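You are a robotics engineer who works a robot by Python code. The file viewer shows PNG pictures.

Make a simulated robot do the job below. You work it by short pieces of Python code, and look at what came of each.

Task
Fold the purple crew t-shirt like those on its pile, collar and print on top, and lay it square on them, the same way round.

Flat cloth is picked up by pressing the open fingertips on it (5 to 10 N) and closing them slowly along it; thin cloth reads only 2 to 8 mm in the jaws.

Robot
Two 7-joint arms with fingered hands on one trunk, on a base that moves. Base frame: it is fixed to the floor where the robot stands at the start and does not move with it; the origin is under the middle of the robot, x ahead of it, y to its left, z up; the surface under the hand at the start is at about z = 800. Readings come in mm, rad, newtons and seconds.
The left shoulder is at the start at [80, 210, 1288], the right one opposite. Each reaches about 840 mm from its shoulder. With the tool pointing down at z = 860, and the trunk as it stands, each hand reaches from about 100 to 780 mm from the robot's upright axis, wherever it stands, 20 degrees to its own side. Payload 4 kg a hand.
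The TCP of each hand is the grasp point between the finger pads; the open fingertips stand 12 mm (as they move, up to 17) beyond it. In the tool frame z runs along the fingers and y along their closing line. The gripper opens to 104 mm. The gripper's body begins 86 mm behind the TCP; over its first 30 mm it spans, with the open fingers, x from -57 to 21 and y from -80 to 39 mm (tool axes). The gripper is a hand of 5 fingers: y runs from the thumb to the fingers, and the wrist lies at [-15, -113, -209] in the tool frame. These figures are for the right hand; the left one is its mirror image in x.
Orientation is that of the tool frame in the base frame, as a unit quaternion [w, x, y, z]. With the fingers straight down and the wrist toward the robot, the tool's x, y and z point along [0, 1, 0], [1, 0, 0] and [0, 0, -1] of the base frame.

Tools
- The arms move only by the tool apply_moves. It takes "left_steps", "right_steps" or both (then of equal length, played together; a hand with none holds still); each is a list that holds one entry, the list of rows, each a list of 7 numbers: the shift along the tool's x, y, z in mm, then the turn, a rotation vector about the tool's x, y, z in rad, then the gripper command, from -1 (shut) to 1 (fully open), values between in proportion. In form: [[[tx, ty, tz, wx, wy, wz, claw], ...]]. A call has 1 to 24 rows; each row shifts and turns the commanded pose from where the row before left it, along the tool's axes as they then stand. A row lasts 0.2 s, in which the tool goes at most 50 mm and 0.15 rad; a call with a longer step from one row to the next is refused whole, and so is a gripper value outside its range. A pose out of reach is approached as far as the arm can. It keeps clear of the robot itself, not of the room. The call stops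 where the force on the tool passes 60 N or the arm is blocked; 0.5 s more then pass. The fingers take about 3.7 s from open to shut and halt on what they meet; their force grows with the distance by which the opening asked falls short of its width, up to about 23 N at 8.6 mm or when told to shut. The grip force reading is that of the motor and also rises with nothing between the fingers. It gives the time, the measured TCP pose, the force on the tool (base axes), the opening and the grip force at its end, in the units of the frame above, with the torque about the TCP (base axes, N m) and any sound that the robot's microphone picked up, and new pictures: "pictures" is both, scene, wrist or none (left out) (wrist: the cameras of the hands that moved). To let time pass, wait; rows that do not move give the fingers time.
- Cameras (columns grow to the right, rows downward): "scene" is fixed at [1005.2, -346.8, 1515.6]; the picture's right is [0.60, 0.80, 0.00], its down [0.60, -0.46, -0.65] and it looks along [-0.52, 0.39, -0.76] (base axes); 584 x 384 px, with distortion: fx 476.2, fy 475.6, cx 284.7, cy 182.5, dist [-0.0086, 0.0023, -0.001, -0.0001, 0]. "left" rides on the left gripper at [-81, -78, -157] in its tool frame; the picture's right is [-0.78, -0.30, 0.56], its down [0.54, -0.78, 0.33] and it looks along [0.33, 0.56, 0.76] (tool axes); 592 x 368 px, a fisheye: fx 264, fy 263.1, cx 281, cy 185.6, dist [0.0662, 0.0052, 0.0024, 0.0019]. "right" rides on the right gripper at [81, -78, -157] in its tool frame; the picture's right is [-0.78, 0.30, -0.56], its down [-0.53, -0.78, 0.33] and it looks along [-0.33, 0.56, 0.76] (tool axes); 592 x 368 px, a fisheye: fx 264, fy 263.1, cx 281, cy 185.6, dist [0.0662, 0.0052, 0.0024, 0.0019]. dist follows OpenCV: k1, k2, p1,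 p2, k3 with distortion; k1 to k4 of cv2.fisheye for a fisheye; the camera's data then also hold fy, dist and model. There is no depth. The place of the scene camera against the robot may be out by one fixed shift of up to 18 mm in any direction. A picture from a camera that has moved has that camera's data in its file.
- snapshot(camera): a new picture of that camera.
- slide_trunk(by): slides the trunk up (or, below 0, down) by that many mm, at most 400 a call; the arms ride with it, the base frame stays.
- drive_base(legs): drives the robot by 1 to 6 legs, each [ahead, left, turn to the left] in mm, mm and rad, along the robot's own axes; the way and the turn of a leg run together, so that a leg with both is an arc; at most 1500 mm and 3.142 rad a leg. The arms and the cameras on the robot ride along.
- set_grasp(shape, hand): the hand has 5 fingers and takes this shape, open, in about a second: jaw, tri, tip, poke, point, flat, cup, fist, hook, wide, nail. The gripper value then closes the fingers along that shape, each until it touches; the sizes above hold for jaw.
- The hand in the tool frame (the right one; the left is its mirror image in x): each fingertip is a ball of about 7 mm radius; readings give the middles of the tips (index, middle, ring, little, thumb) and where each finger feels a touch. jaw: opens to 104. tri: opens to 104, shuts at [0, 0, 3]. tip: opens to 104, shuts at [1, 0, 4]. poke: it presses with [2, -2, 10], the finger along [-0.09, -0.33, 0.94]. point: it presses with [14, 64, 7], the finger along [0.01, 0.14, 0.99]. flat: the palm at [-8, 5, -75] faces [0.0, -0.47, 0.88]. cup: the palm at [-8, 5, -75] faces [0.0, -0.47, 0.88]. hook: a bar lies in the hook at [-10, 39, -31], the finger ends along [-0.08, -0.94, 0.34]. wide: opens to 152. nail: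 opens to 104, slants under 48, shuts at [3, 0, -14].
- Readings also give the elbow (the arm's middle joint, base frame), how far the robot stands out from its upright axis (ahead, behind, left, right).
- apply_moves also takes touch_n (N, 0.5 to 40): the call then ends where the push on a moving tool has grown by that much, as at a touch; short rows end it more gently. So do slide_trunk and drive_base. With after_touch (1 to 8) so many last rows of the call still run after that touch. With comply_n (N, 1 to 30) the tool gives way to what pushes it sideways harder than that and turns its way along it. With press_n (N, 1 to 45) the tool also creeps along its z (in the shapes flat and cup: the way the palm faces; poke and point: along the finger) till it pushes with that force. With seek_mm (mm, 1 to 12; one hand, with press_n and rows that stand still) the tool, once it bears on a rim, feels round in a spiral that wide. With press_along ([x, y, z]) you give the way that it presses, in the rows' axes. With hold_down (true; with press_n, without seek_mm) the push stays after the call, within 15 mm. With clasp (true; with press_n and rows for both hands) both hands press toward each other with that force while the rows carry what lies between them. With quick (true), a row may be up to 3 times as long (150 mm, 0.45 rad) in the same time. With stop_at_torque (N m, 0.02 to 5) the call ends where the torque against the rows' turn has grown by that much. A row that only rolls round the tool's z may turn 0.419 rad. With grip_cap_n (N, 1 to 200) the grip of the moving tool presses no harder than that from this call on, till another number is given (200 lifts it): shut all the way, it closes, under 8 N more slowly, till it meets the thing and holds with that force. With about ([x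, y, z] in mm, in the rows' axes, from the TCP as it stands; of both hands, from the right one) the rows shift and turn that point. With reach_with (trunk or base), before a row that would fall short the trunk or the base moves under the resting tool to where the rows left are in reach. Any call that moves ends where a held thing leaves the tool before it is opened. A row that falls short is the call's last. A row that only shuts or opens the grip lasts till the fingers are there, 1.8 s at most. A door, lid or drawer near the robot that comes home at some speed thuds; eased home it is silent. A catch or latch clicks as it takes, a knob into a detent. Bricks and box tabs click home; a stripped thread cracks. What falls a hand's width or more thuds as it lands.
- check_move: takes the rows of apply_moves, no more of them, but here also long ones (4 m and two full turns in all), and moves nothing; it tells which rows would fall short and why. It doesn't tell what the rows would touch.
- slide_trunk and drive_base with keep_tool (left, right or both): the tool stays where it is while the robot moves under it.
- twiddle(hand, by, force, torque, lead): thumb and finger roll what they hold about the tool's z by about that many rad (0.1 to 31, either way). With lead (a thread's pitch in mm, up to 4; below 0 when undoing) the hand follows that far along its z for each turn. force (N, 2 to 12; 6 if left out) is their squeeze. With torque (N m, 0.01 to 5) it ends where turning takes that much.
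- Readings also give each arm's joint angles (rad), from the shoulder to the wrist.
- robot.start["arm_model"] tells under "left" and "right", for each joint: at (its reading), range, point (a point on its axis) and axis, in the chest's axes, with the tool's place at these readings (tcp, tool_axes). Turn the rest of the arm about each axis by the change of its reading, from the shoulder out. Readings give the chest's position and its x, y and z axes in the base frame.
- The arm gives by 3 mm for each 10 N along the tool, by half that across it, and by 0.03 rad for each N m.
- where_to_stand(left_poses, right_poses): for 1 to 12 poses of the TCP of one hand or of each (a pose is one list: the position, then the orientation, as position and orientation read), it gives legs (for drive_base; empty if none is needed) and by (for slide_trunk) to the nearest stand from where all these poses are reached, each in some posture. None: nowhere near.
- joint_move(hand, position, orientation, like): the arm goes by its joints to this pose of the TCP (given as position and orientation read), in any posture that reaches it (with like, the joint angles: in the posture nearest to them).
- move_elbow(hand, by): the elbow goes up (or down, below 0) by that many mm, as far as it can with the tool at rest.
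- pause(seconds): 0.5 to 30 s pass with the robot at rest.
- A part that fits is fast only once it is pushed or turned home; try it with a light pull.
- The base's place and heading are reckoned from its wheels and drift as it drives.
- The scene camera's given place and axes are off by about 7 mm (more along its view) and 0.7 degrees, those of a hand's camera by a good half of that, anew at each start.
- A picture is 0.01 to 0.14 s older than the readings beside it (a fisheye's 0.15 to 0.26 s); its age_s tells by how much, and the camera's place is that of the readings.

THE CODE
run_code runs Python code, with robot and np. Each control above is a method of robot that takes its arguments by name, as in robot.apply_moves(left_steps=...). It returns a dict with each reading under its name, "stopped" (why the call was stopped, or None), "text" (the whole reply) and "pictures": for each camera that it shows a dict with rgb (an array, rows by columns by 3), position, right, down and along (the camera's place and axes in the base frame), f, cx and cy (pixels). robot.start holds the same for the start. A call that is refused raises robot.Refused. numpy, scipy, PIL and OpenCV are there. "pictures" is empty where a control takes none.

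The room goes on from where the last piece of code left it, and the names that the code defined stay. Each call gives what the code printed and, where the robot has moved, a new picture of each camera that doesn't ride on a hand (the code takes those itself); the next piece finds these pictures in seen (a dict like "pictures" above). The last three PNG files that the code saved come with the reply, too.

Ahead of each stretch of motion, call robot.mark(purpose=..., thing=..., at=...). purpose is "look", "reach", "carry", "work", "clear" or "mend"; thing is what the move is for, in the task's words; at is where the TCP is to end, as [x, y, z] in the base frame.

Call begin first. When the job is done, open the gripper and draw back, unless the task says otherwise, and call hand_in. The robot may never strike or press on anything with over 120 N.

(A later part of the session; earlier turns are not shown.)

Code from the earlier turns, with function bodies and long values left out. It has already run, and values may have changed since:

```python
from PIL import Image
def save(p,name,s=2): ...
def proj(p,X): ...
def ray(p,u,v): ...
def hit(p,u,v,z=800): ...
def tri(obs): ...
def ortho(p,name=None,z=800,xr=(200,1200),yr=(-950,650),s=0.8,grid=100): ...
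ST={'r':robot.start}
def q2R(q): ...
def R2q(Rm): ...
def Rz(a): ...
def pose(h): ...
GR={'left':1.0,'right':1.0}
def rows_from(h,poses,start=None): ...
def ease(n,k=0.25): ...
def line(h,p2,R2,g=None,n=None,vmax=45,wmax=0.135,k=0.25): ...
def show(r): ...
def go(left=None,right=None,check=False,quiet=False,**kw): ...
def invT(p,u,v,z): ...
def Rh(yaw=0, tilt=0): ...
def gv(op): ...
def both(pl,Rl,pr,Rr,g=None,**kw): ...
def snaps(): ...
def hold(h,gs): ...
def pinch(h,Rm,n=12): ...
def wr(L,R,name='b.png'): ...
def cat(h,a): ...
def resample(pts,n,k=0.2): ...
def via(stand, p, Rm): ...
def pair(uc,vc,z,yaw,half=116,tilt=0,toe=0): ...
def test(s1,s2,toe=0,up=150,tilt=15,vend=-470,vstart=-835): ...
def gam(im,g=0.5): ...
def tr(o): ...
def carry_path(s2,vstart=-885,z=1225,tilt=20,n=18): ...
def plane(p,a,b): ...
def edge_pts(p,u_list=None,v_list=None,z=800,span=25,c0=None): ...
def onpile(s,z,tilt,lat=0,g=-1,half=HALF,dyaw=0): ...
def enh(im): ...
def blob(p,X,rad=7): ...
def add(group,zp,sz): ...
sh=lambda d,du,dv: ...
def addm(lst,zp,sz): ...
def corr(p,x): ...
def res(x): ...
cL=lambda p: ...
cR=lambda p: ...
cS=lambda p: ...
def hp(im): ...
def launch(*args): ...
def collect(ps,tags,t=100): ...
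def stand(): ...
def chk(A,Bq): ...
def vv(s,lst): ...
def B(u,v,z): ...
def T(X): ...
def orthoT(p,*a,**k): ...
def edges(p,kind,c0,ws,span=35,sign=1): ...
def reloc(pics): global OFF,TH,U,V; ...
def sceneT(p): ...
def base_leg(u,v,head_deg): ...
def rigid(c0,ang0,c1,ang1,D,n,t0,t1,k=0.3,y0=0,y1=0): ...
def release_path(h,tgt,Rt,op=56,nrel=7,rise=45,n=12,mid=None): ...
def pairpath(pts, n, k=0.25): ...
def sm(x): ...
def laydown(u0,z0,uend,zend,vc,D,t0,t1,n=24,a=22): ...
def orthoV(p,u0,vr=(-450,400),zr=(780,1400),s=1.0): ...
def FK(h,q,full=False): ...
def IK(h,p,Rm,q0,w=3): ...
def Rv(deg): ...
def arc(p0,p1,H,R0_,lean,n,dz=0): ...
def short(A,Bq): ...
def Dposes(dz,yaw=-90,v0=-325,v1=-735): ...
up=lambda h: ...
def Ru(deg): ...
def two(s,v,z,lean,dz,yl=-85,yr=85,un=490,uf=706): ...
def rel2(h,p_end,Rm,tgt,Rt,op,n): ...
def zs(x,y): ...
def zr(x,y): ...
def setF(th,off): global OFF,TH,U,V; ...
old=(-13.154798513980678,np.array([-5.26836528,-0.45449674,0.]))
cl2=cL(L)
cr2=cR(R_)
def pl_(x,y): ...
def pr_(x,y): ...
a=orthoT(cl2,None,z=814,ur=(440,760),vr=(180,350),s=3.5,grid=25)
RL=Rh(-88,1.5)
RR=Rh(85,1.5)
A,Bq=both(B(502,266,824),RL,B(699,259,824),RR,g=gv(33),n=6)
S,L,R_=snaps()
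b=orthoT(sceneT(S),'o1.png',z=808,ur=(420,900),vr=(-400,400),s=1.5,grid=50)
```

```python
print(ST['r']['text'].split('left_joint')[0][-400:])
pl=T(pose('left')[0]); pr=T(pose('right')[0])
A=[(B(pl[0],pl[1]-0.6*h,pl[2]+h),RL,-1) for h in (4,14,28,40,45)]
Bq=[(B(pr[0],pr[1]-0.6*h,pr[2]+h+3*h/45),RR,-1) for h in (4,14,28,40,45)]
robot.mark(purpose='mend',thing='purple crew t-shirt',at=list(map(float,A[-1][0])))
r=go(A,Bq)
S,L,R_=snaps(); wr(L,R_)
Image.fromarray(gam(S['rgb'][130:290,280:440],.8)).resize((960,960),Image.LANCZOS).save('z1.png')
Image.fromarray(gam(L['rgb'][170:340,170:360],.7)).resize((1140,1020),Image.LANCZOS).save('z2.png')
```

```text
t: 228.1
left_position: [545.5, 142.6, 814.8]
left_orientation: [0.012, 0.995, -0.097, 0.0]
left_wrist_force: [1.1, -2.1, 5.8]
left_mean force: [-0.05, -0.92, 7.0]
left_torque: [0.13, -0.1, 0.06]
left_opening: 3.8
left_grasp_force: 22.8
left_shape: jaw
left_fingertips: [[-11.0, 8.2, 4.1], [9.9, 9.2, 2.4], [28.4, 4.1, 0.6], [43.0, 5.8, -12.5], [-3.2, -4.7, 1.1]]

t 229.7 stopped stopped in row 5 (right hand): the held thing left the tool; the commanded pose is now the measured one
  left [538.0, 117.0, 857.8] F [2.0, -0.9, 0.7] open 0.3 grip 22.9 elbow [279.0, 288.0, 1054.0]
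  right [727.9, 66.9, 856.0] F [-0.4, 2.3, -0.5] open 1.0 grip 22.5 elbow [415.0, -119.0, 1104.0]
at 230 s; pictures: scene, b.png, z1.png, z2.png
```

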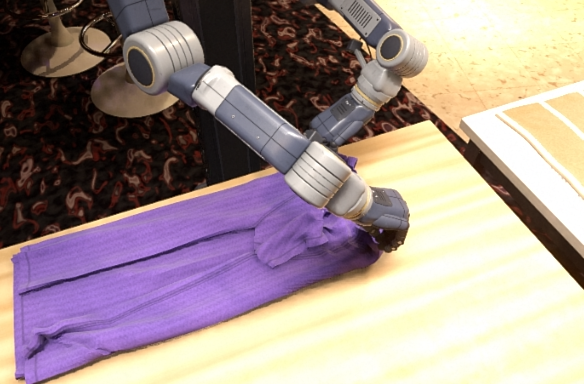

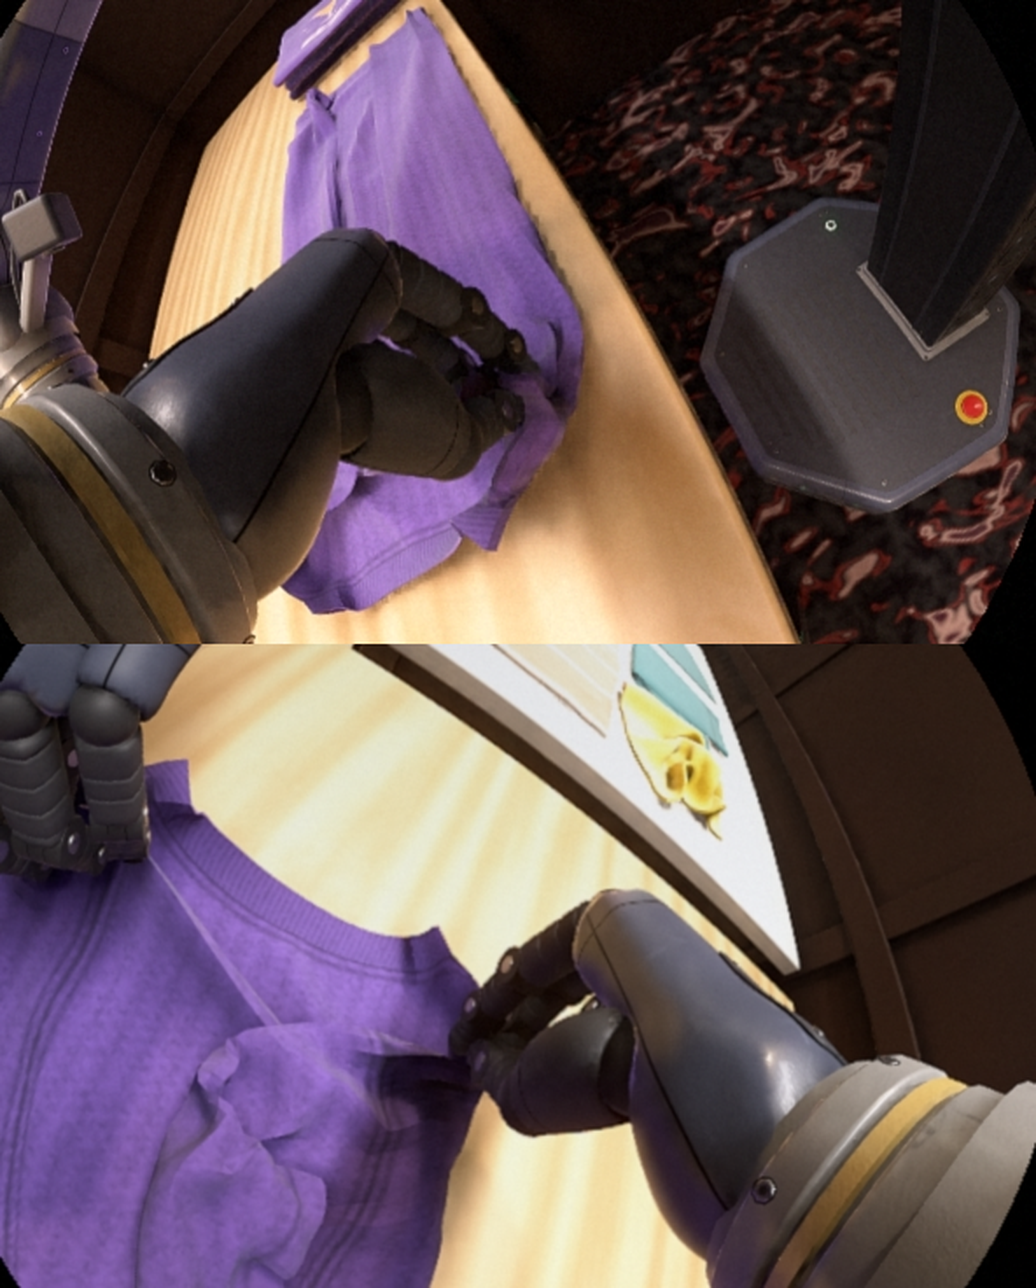

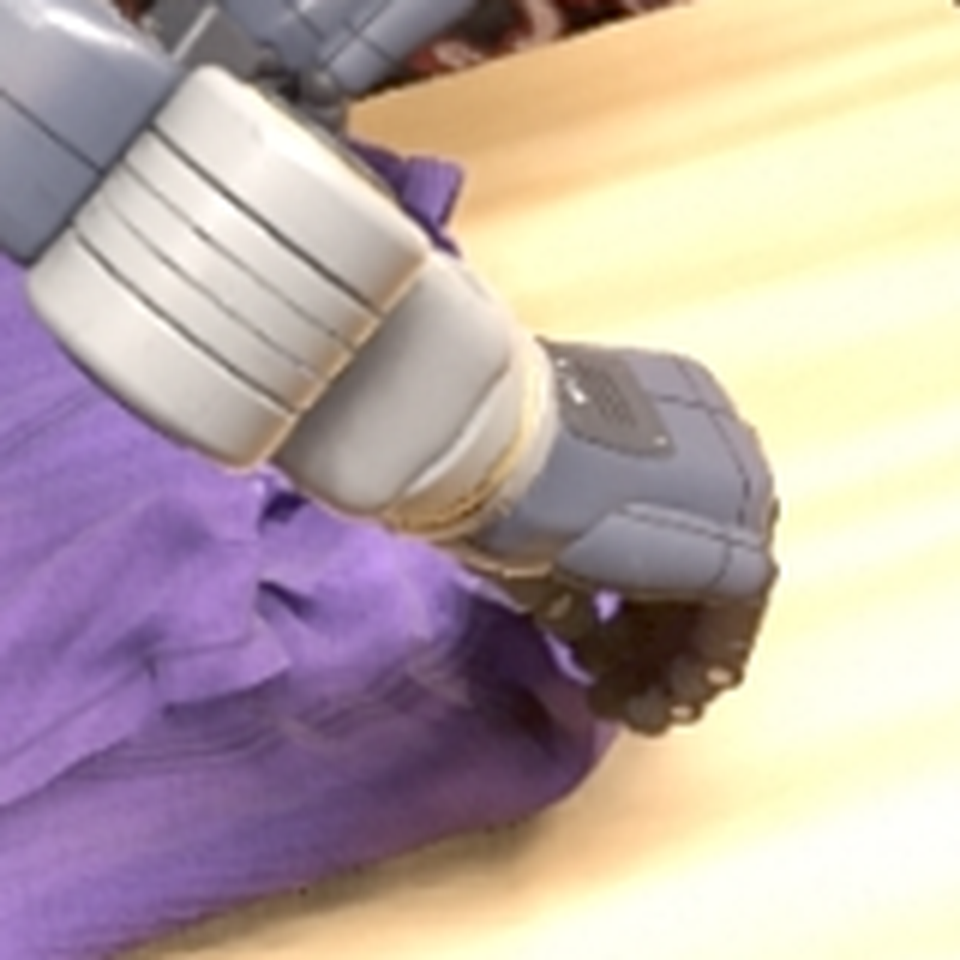

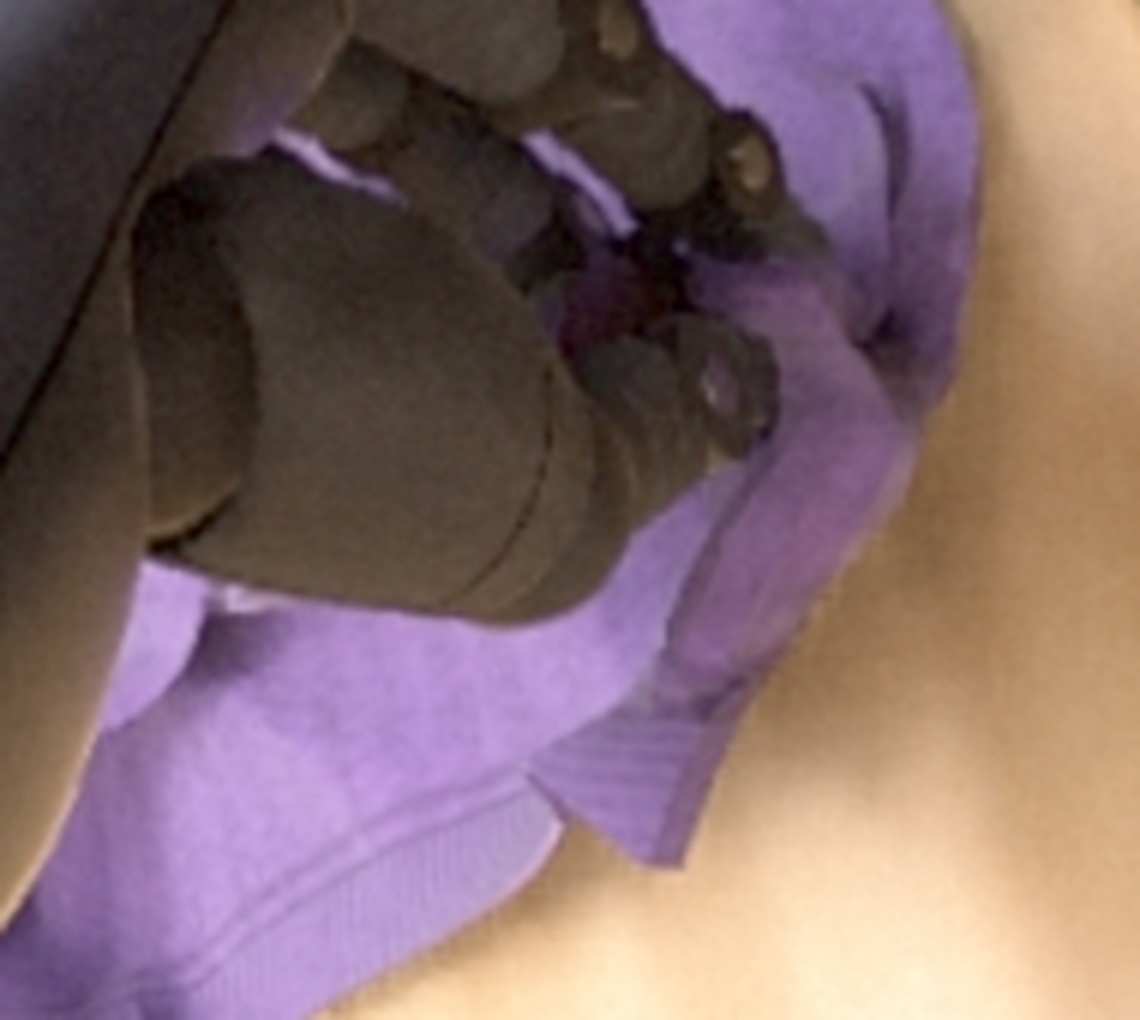

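```python
print(ST['r']['text'][:1500])
cl2=cL(L); cr2=cR(R_)
Image.fromarray(gam(R_['rgb'][40:368,0:340],.8)).resize((1190,1148),Image.LANCZOS).save('z1.png')
a=orthoT(cl2,None,z=810,ur=(440,780),vr=(150,350),s=3,grid=25)
b=orthoT(cr2,None,z=810,ur=(440,780),vr=(150,350),s=3,grid=25)
Image.fromarray(np.hstack([gam(a,.8),gam(b,.8)])).save('o1.png')
```

```text
t: 229.7
left_position: [538.0, 117.0, 857.8]
left_orientation: [0.01, 0.995, -0.097, -0.005]
left_wrist_force: [2.0, -0.9, 0.7]
left_torque: [0.2, 0.32, -0.18]
left_opening: 0.3
left_grasp_force: 22.9
left_shape: jaw
left_fingertips: [[-7.9, 8.8, 5.4], [11.5, 8.4, 4.1], [28.2, 2.6, 0.8], [42.6, 2.8, -12.3], [0.8, -1.2, -0.1]]
left_joint angles: [0.258, -0.119, -0.23, 1.646, 0.639, -1.539, -1.592]
left_elbow: [279.0, 288.0, 1054.0]
right_position: [727.9, 66.9, 856.0]
right_orientation: [0.001, 0.156, 0.988, 0.01]
right_wrist_force: [-0.4, 2.3, -0.5]
right_torque: [-0.31, 0.06, -0.06]
right_opening: 1.0
right_grasp_force: 22.5
right_shape: jaw
right_fingertips: [[8.4, 4.6, 2.8], [-11.3, 5.6, 2.9], [-28.1, 1.9, 0.0], [-42.2, 4.4, -11.8], [-1.1, 3.2, -2.2]]
right_joint angles: [-0.284, 0.681, -0.253, 0.689, 0.81, -1.077, -1.267]
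right_elbow: [415.0, -119.0, 1104.0]
left joints allow a turn about the tool's z of: [3.491, -1.047]
right joints allow a turn about the tool's z of: [2.443, -0.349]
trunk travel left (down, up): [-724.0, 116.0]
robot x, y, heading: [211.5, 97.5, -0.221]
stands out: [580.0, 270.0, 290.0, 290.0]
chest position: [212.7, 97.8, 1353.3]
chest axes: [[0.9751, -0.222, -0.0021], [0.222, 0.9751, -0.0004], [0.0022, -0.0001, 1.0]]
stopped in row 5 (right hand): the held thing left the tool; the commanded pose is now the measured one
at 230 s; pictures: z1.png, o1.png
```

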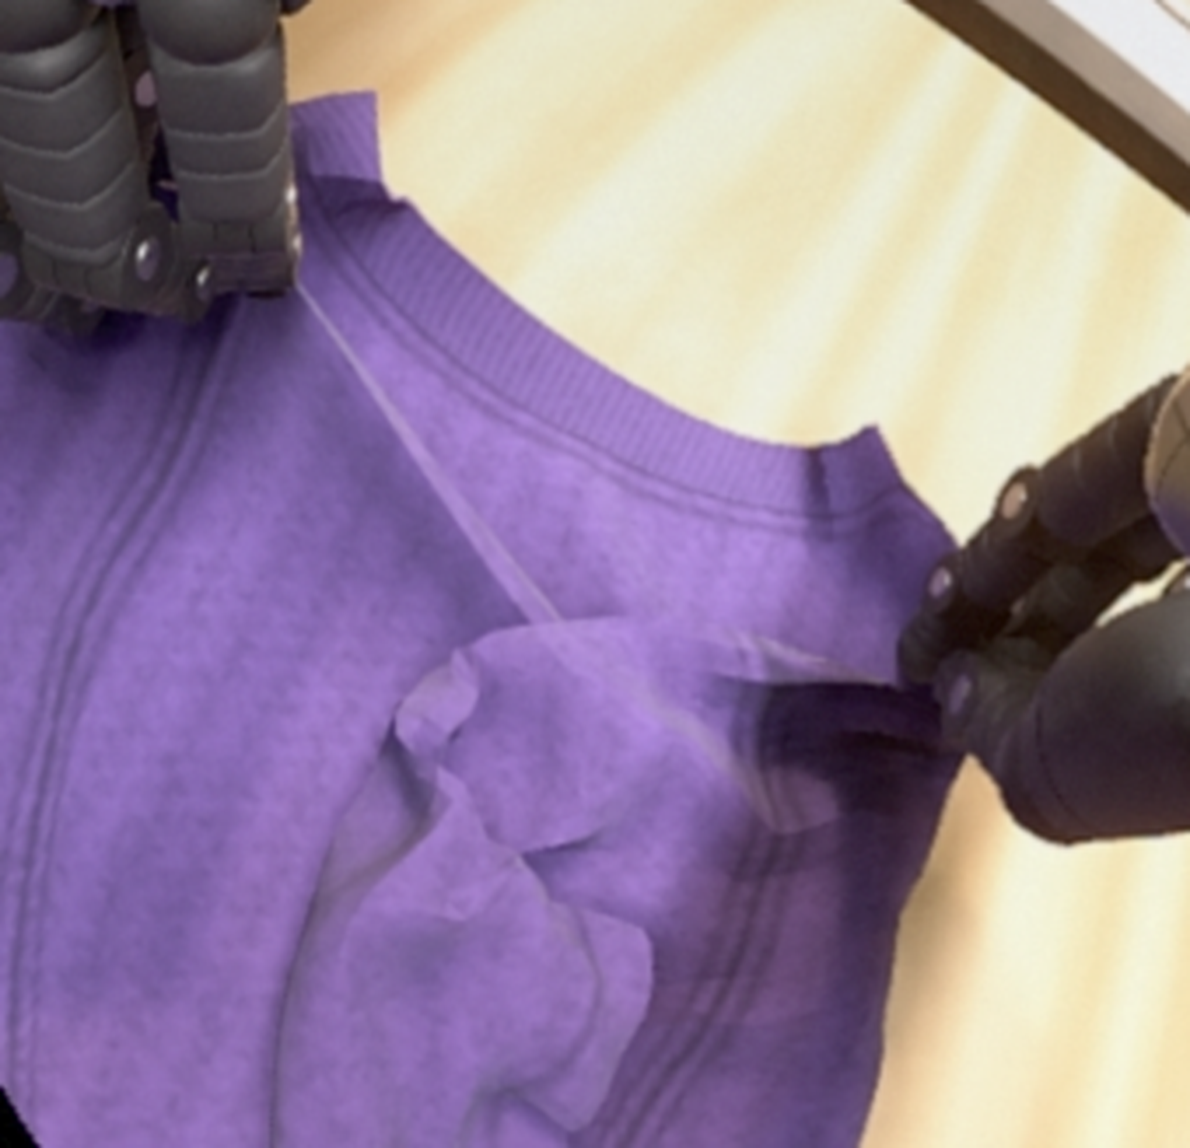

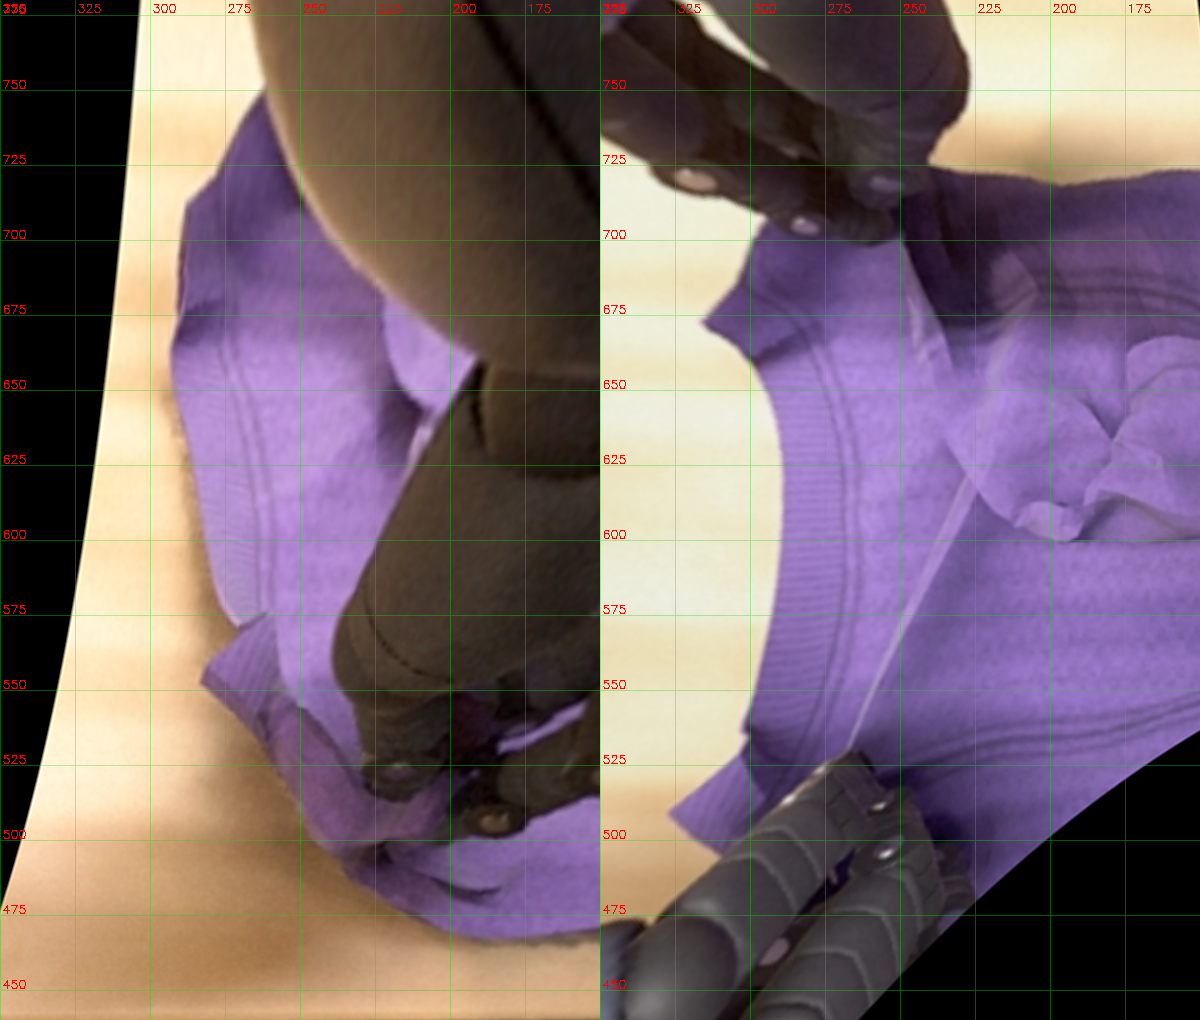

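```python
for su,sv,dz,yr in [(185,-420,0,85),(185,-440,0,70),(215,-420,0,70),(215,-440,40,70),(200,-430,60,75),(160,-430,60,75)]:
    s=(su,sv,0); k=dict(yl=-88,yr=yr,un=503,uf=695)
    seq=[two(s,-292,945,0,dz,**k),two(s,-292,812,0,dz,**k),two(s,-270,812,0,dz,**k),two(s,-350,900,0,dz,**k),two(s,-450,925,0,dz,**k),two(s,-600,915,0,dz,**k),two(s,-680,875,0,dz,**k),two(s,-705,875,0,dz,**k),two(s,-690,980,0,dz,**k),two(s,-500,1000,0,dz,**k)]
    print(su,sv,dz,yr,short([a for a,b in seq],[b for a,b in seq]))
```

```text
185 -420 0 85 every row is in reach
185 -440 0 70 every row is in reach
215 -420 0 70 every row is in reach
215 -440 40 70 left hand would fall short: row 9 (row 9: the arm would meet the other arm; short by 32.0 mm and 0.0 rad; the last pose 
200 -430 60 75 left hand would fall short: row 9 (row 9: the arm would meet the other arm; short by 44.0 mm and 0.0 rad; the last pose 
160 -430 60 75 left hand would fall short: row 9 (row 9: the arm would meet the other arm; short by 4.0 mm and 0.0 rad; the last pose i
at 230 s; pictures: scene
```

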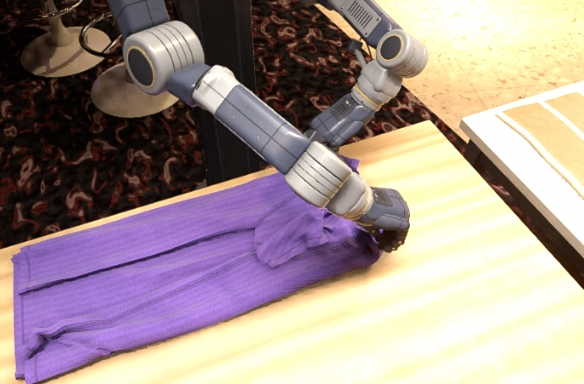

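```python
sD=(185,-420,0)
(tl,Rtl,_),(tr_,Rtr,_)=two(sD,-292,945,0,0,yl=-88,yr=85,un=503,uf=695)
def putback(h,pe,Rm,tgt,Rt):
    p,_=pose(h); out=[(p+(pe-p)*s,Rm,-1) for s in (0.15,0.5,0.85,1.0)]
    for z,o in zip([0,0,2,8,20,38],[16,24,32,38,44,50]): out.append((pe+[0,0,z],Rm,gv(o)))
    p1=out[-1][0]
    for s in (0.28,0.6,0.87,1.0): out.append((p1+(tgt-p1)*np.array([s**2,s**2,s]),Rt,gv(58)))
    return out
A=putback('left',B(487,258,828),RL,tl,Rtl); Bq=putback('right',B(717,256,828),RR,tr_,Rtr)
if chk(A,Bq):
    robot.mark(purpose='mend',thing='purple crew t-shirt',at=list(map(float,A[-1][0])))
    r=go(A,Bq)
    S,L,R_=snaps(); wr(L,R_)
    cl2=cL(L); cr2=cR(R_)
    a=orthoT(cl2,None,z=812,ur=(440,780),vr=(150,350),s=3,grid=25)
    b=orthoT(cr2,None,z=812,ur=(440,780),vr=(150,350),s=3,grid=25)
    Image.fromarray(np.hstack([gam(a,.8),gam(b,.8)])).save('o1.png')
```

```text
every row is in reach
t 234.4 stopped None
  left [549.4, 152.9, 945.3] F [0.6, 1.7, -0.4] open 56.3 grip 0.1 elbow [299.0, 285.0, 1050.9]
  right [737.1, 110.8, 944.6] F [1.2, 2.0, 0.8] open 56.3 grip 0.0 elbow [431.0, -108.0, 1117.0]
at 234 s; pictures: scene, b.png, o1.png
```

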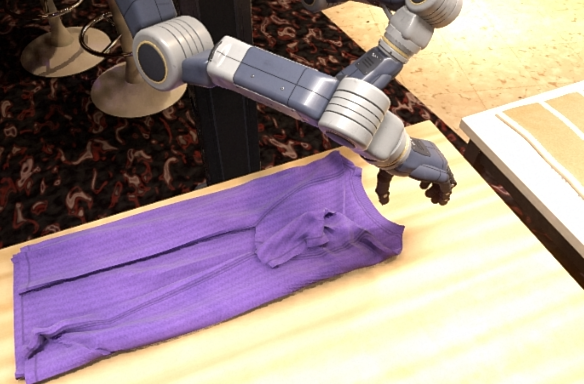

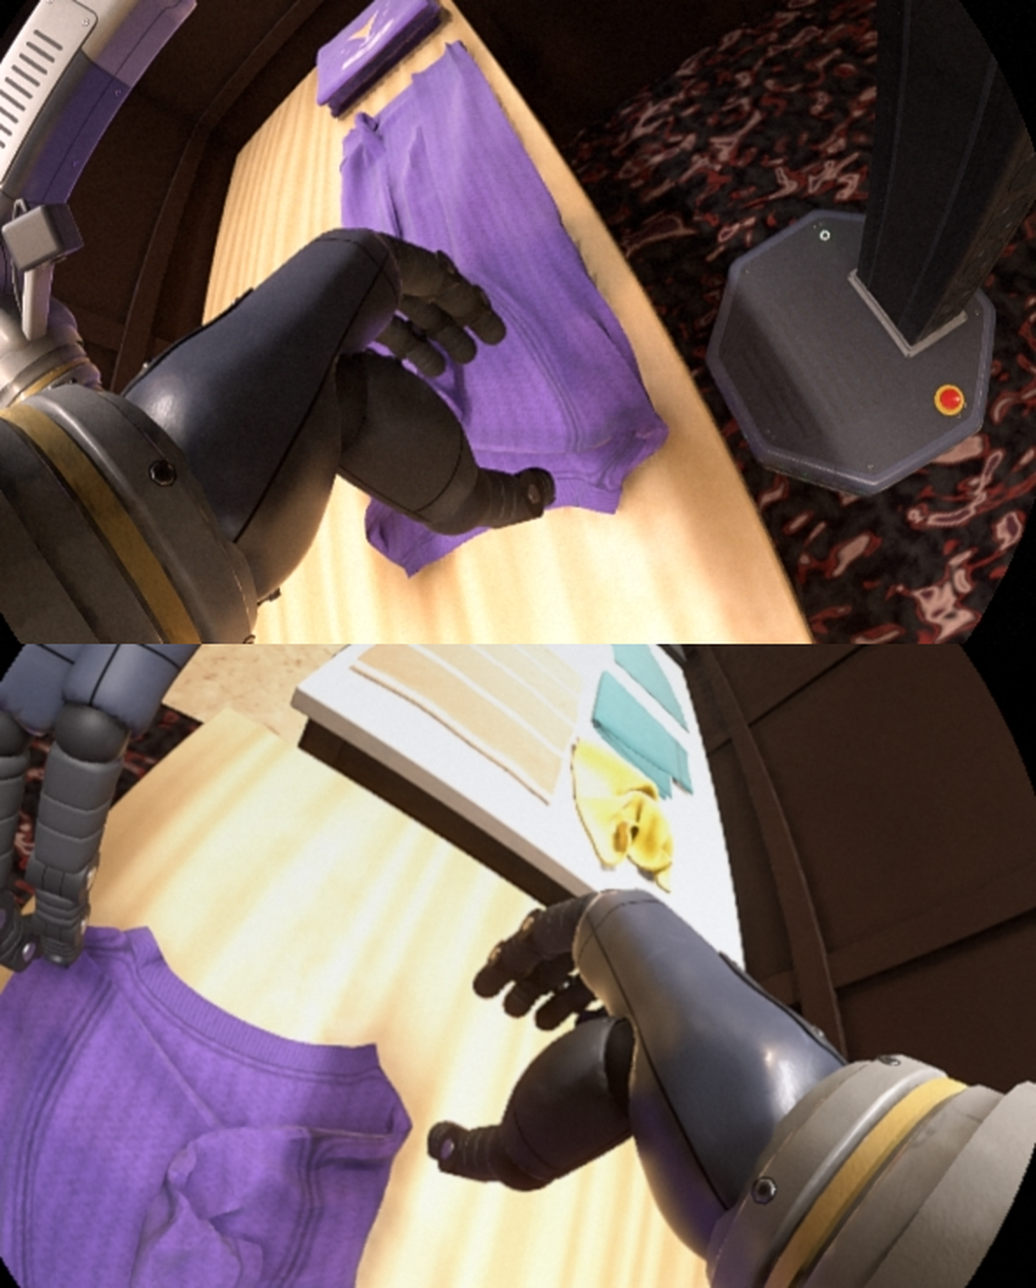

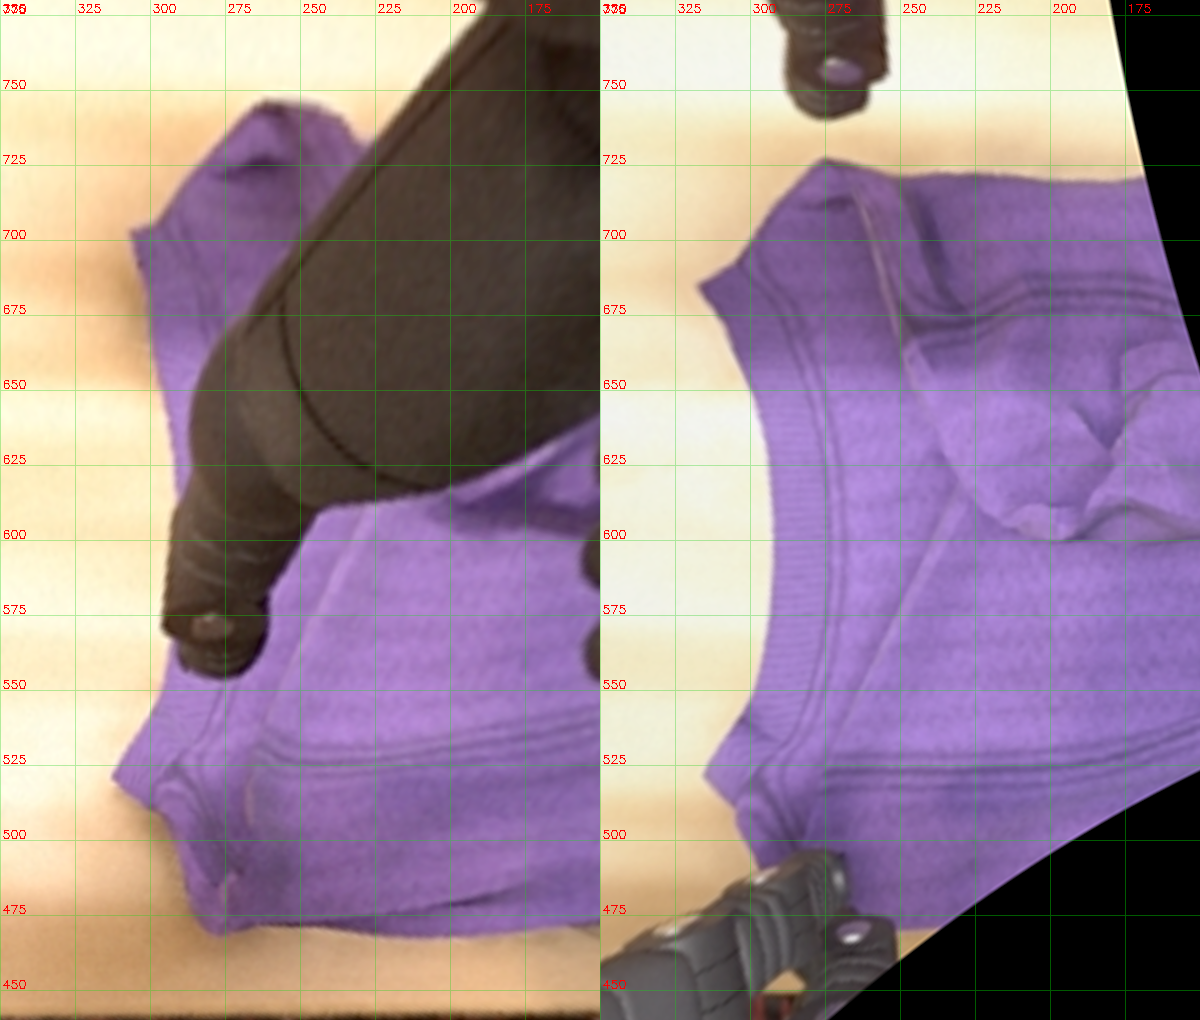

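```python
Sref=S
robot.mark(purpose='mend',thing='purple crew t-shirt',at=list(map(float,B(503,-292,945))))
leg=base_leg(*sD); print(leg)
r=robot.drive_base(legs=[leg]); ST['r']=r; show(r); print(stand(), r['stands out'])
S,L,R_=snaps(); wr(L,R_)
print(T(pose('left')[0]),T(pose('right')[0]))
kw=dict(z=808,ur=(400,800),vr=(-900,100),s=1.15,grid=50)
a=orthoT(cL(L),None,**kw); b=orthoT(cR(R_),None,**kw); c=orthoT(sceneT(S),None,**kw)
Image.fromarray(np.vstack([a,b,c])).save('o1.png')
```

```text
[-6.214059648481034, -564.6970328561564, -0.008594546505420131]
t 238.1 stopped None
  left [415.2, -404.7, 945.0] F [1.0, -1.0, -0.5] open 56.3 grip 0.1 elbow [166.0, -270.0, 1051.0]
  right [602.5, -448.0, 945.1] F [-1.4, 2.3, -0.7] open 56.3 grip 0.0 elbow [294.0, -664.0, 1117.0]
(np.float64(180.0), np.float64(-424.0), np.float64(-0.0)) [580.0, 270.0, 300.0, 290.0]
[ 501.43404404 -297.94625788  945.        ] [ 693.67338991 -297.4837667   945.1       ]
at 238 s; pictures: scene, b.png, o1.png
```

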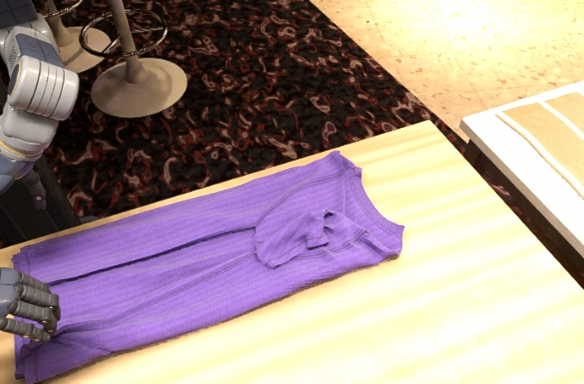

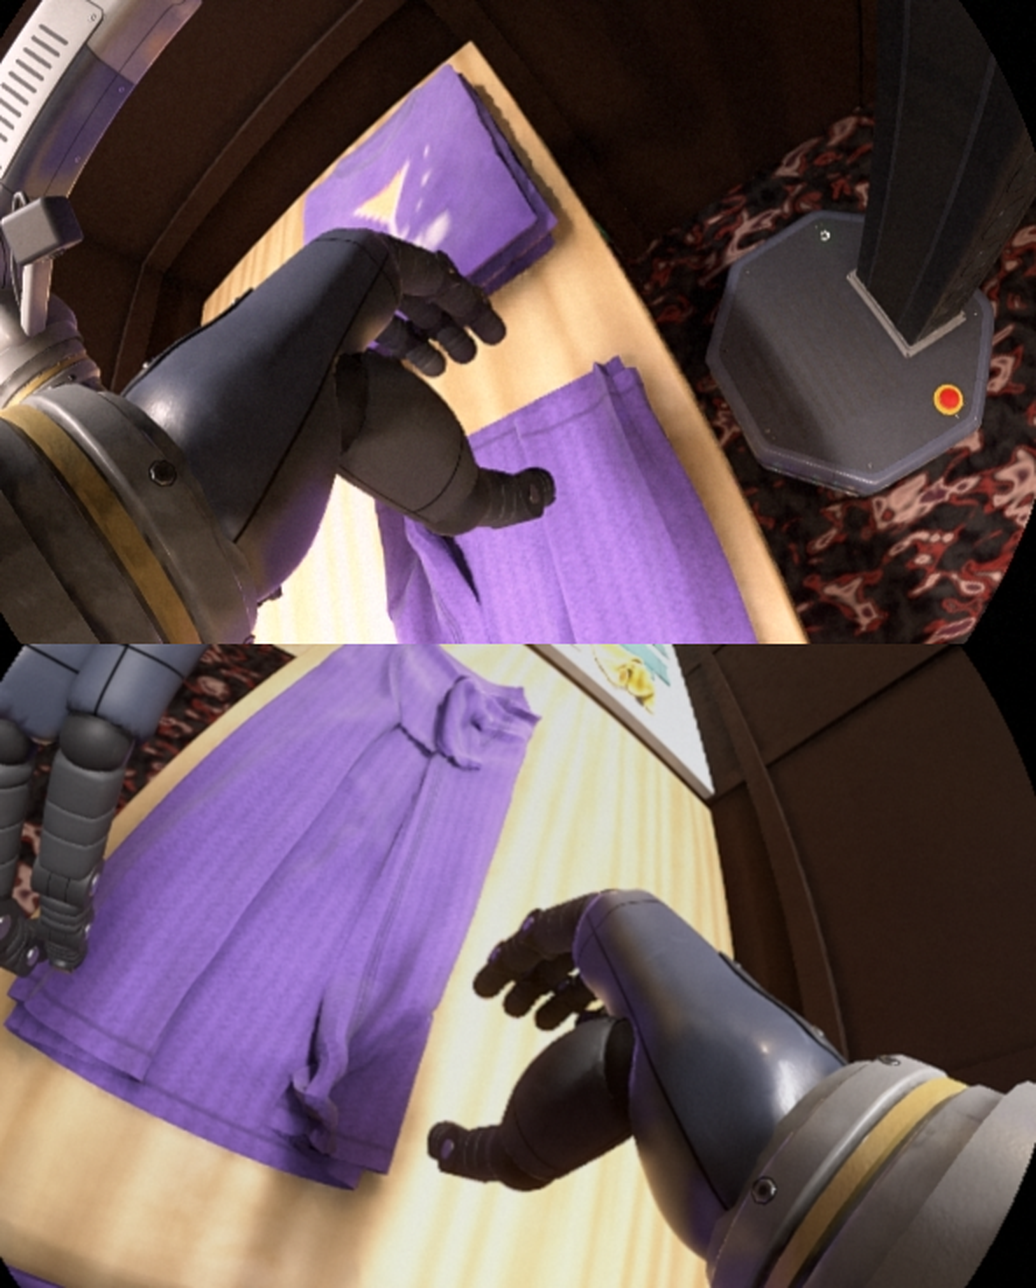

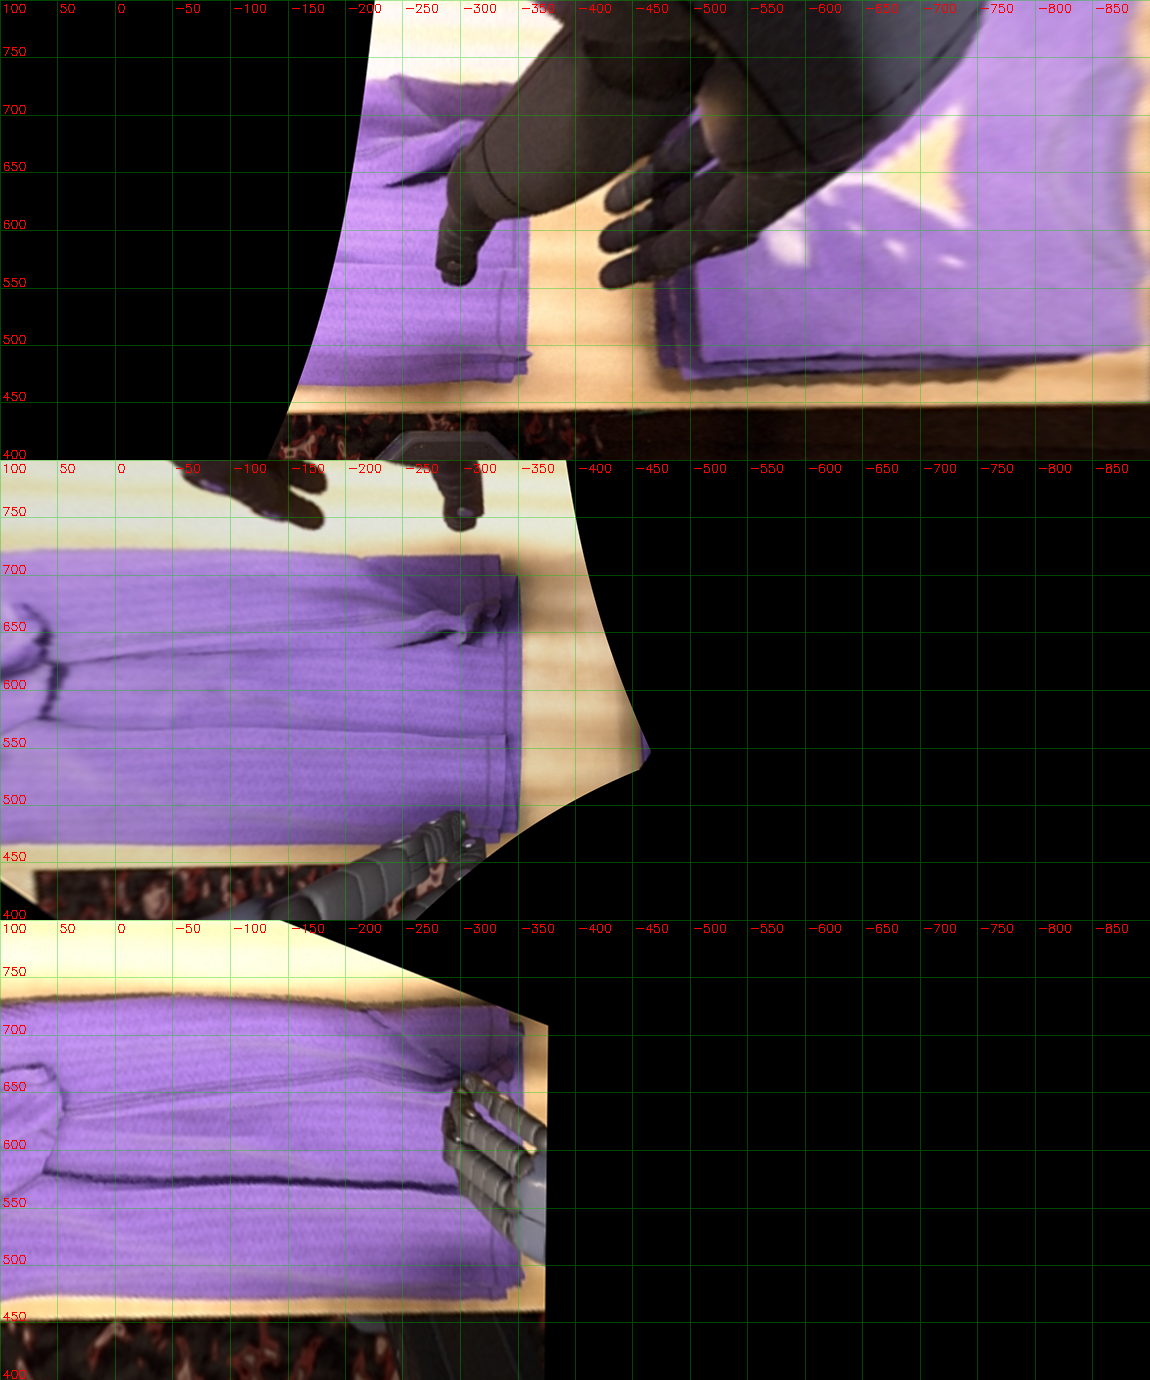

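```python
Lp=L; Rp=R_
a=orthoT(cL(L),'o1.png',z=858,ur=(420,800),vr=(-900,-380),s=2,grid=50)
RL=Rh(-88,1.5); RR=Rh(85,1.5)
A,Bq=both(B(503,-292,824),RL,B(690,-284,824),RR,g=gv(62),n=6)
if chk(A,Bq):
    robot.mark(purpose='mend',thing='purple crew t-shirt',at=list(map(float,B(503,-292,815))))
    r=go(A,Bq)
    r=go(hold('left',[GR['left']]*6),hold('right',[GR['right']]*6),press_n=9)
    print(T(pose('left')[0]),T(pose('right')[0]))
    print([t for t in r['text'].split('\n') if 'touch' in t or 'fingertips' in t])
    S,L,R_=snaps(); wr(L,R_)
```

```text
every row is in reach
t 239.8 stopped None
  left [417.4, -398.7, 823.5] F [0.6, -1.7, 0.5] open 60.5 grip 0.1 elbow [153.0, -271.0, 1053.0]
  right [602.1, -433.7, 824.4] F [-0.4, 3.5, 0.6] open 60.5 grip 0.1 elbow [308.0, -637.0, 1132.0]
t 241.5 stopped None
  left [417.7, -399.3, 815.8] F [0.5, 1.2, 9.3] open 63.7 grip 0.1 elbow [155.0, -271.0, 1052.0]
  right [602.9, -432.9, 816.0] F [-0.8, 2.3, 9.3] open 64.0 grip 0.1 elbow [315.0, -631.0, 1140.0]
[ 502.63949418 -292.11900382  815.8       ] [ 690.62639421 -282.6889765   816.        ]
['left_fingertips: [[-6.1, 37.5, 4.7], [11.3, 38.9, 4.0], [27.3, 37.7, 0.1], [43.1, 40.6, -12.1], [-0.2, -38.9, 3.2]]', 'right_fingertips: [[6.4, 37.9, 3.7], [-11.6, 36.8, 3.9], [-28.0, 38.1, -0.6], [-43.2, 41.0, -12.3], [0.3, -38.9, 3.2]]']
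at 241 s; pictures: scene, o1.png, b.png
```

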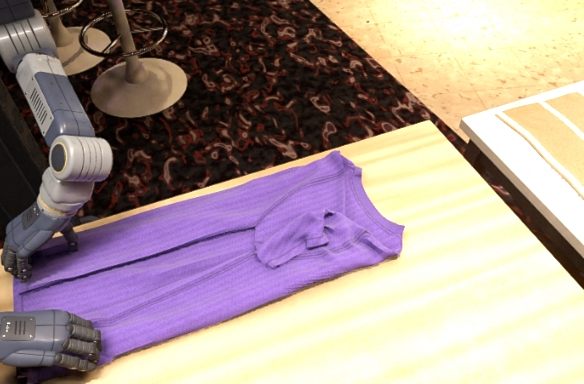

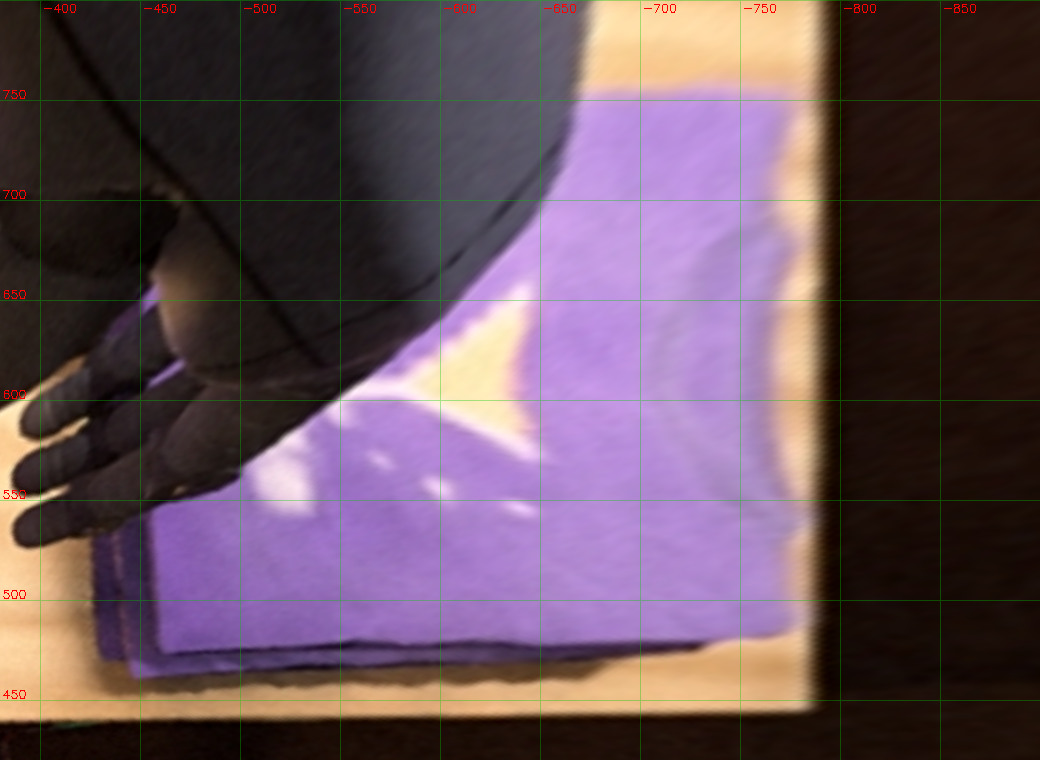

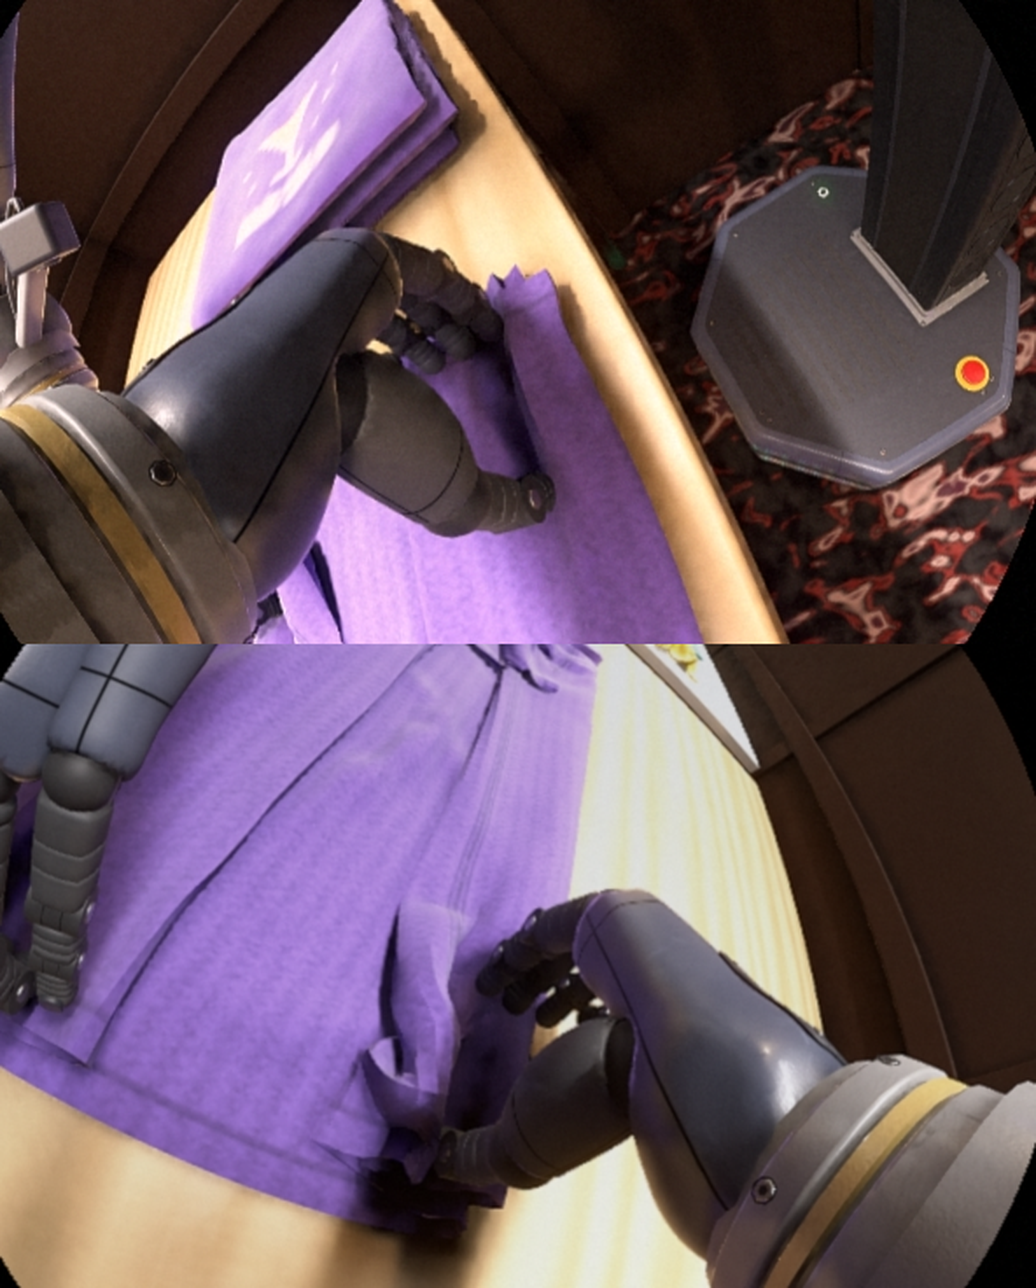

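```python
r=go(pinch('left',RL,12),pinch('right',RR,12),press_n=9)
pl=T(pose('left')[0]); pr=T(pose('right')[0]); print(pl,pr)
S,L,R_=snaps(); wr(L,R_,'b0.png')
if min(r['left_opening'],r['right_opening'])>4:
    A=[(B(pl[0],pl[1]-0.5*h,pl[2]+h),RL,-1) for h in (5,18,38,54,60)]
    Bq=[(B(pr[0],pr[1]-0.5*h,pr[2]+h),RR,-1) for h in (5,18,38,54,60)]
    r=go(A,Bq)
    S,L,R_=snaps(); wr(L,R_)
```

```text
t 247.8 stopped None
  left [417.9, -399.8, 814.1] F [0.7, 0.6, 9.7] open 11.5 grip 23.3 elbow [157.0, -271.0, 1052.0]
  right [603.4, -430.9, 814.3] F [-1.8, 3.2, 9.6] open 15.4 grip 22.8 elbow [320.0, -628.0, 1146.0]
[ 502.94803729 -292.56036665  814.1       ] [ 690.65810813 -280.62766764  814.3       ]
t 249.6 stopped None
  left [410.5, -428.9, 870.1] F [2.2, 0.5, -0.2] open 5.9 grip 23.2 elbow [150.0, -267.0, 1053.0]
  right [595.8, -462.2, 869.6] F [-0.4, 2.4, -0.2] open 9.8 grip 23.4 elbow [286.0, -663.0, 1110.0]
at 250 s; pictures: scene, b0.png, b.png
```

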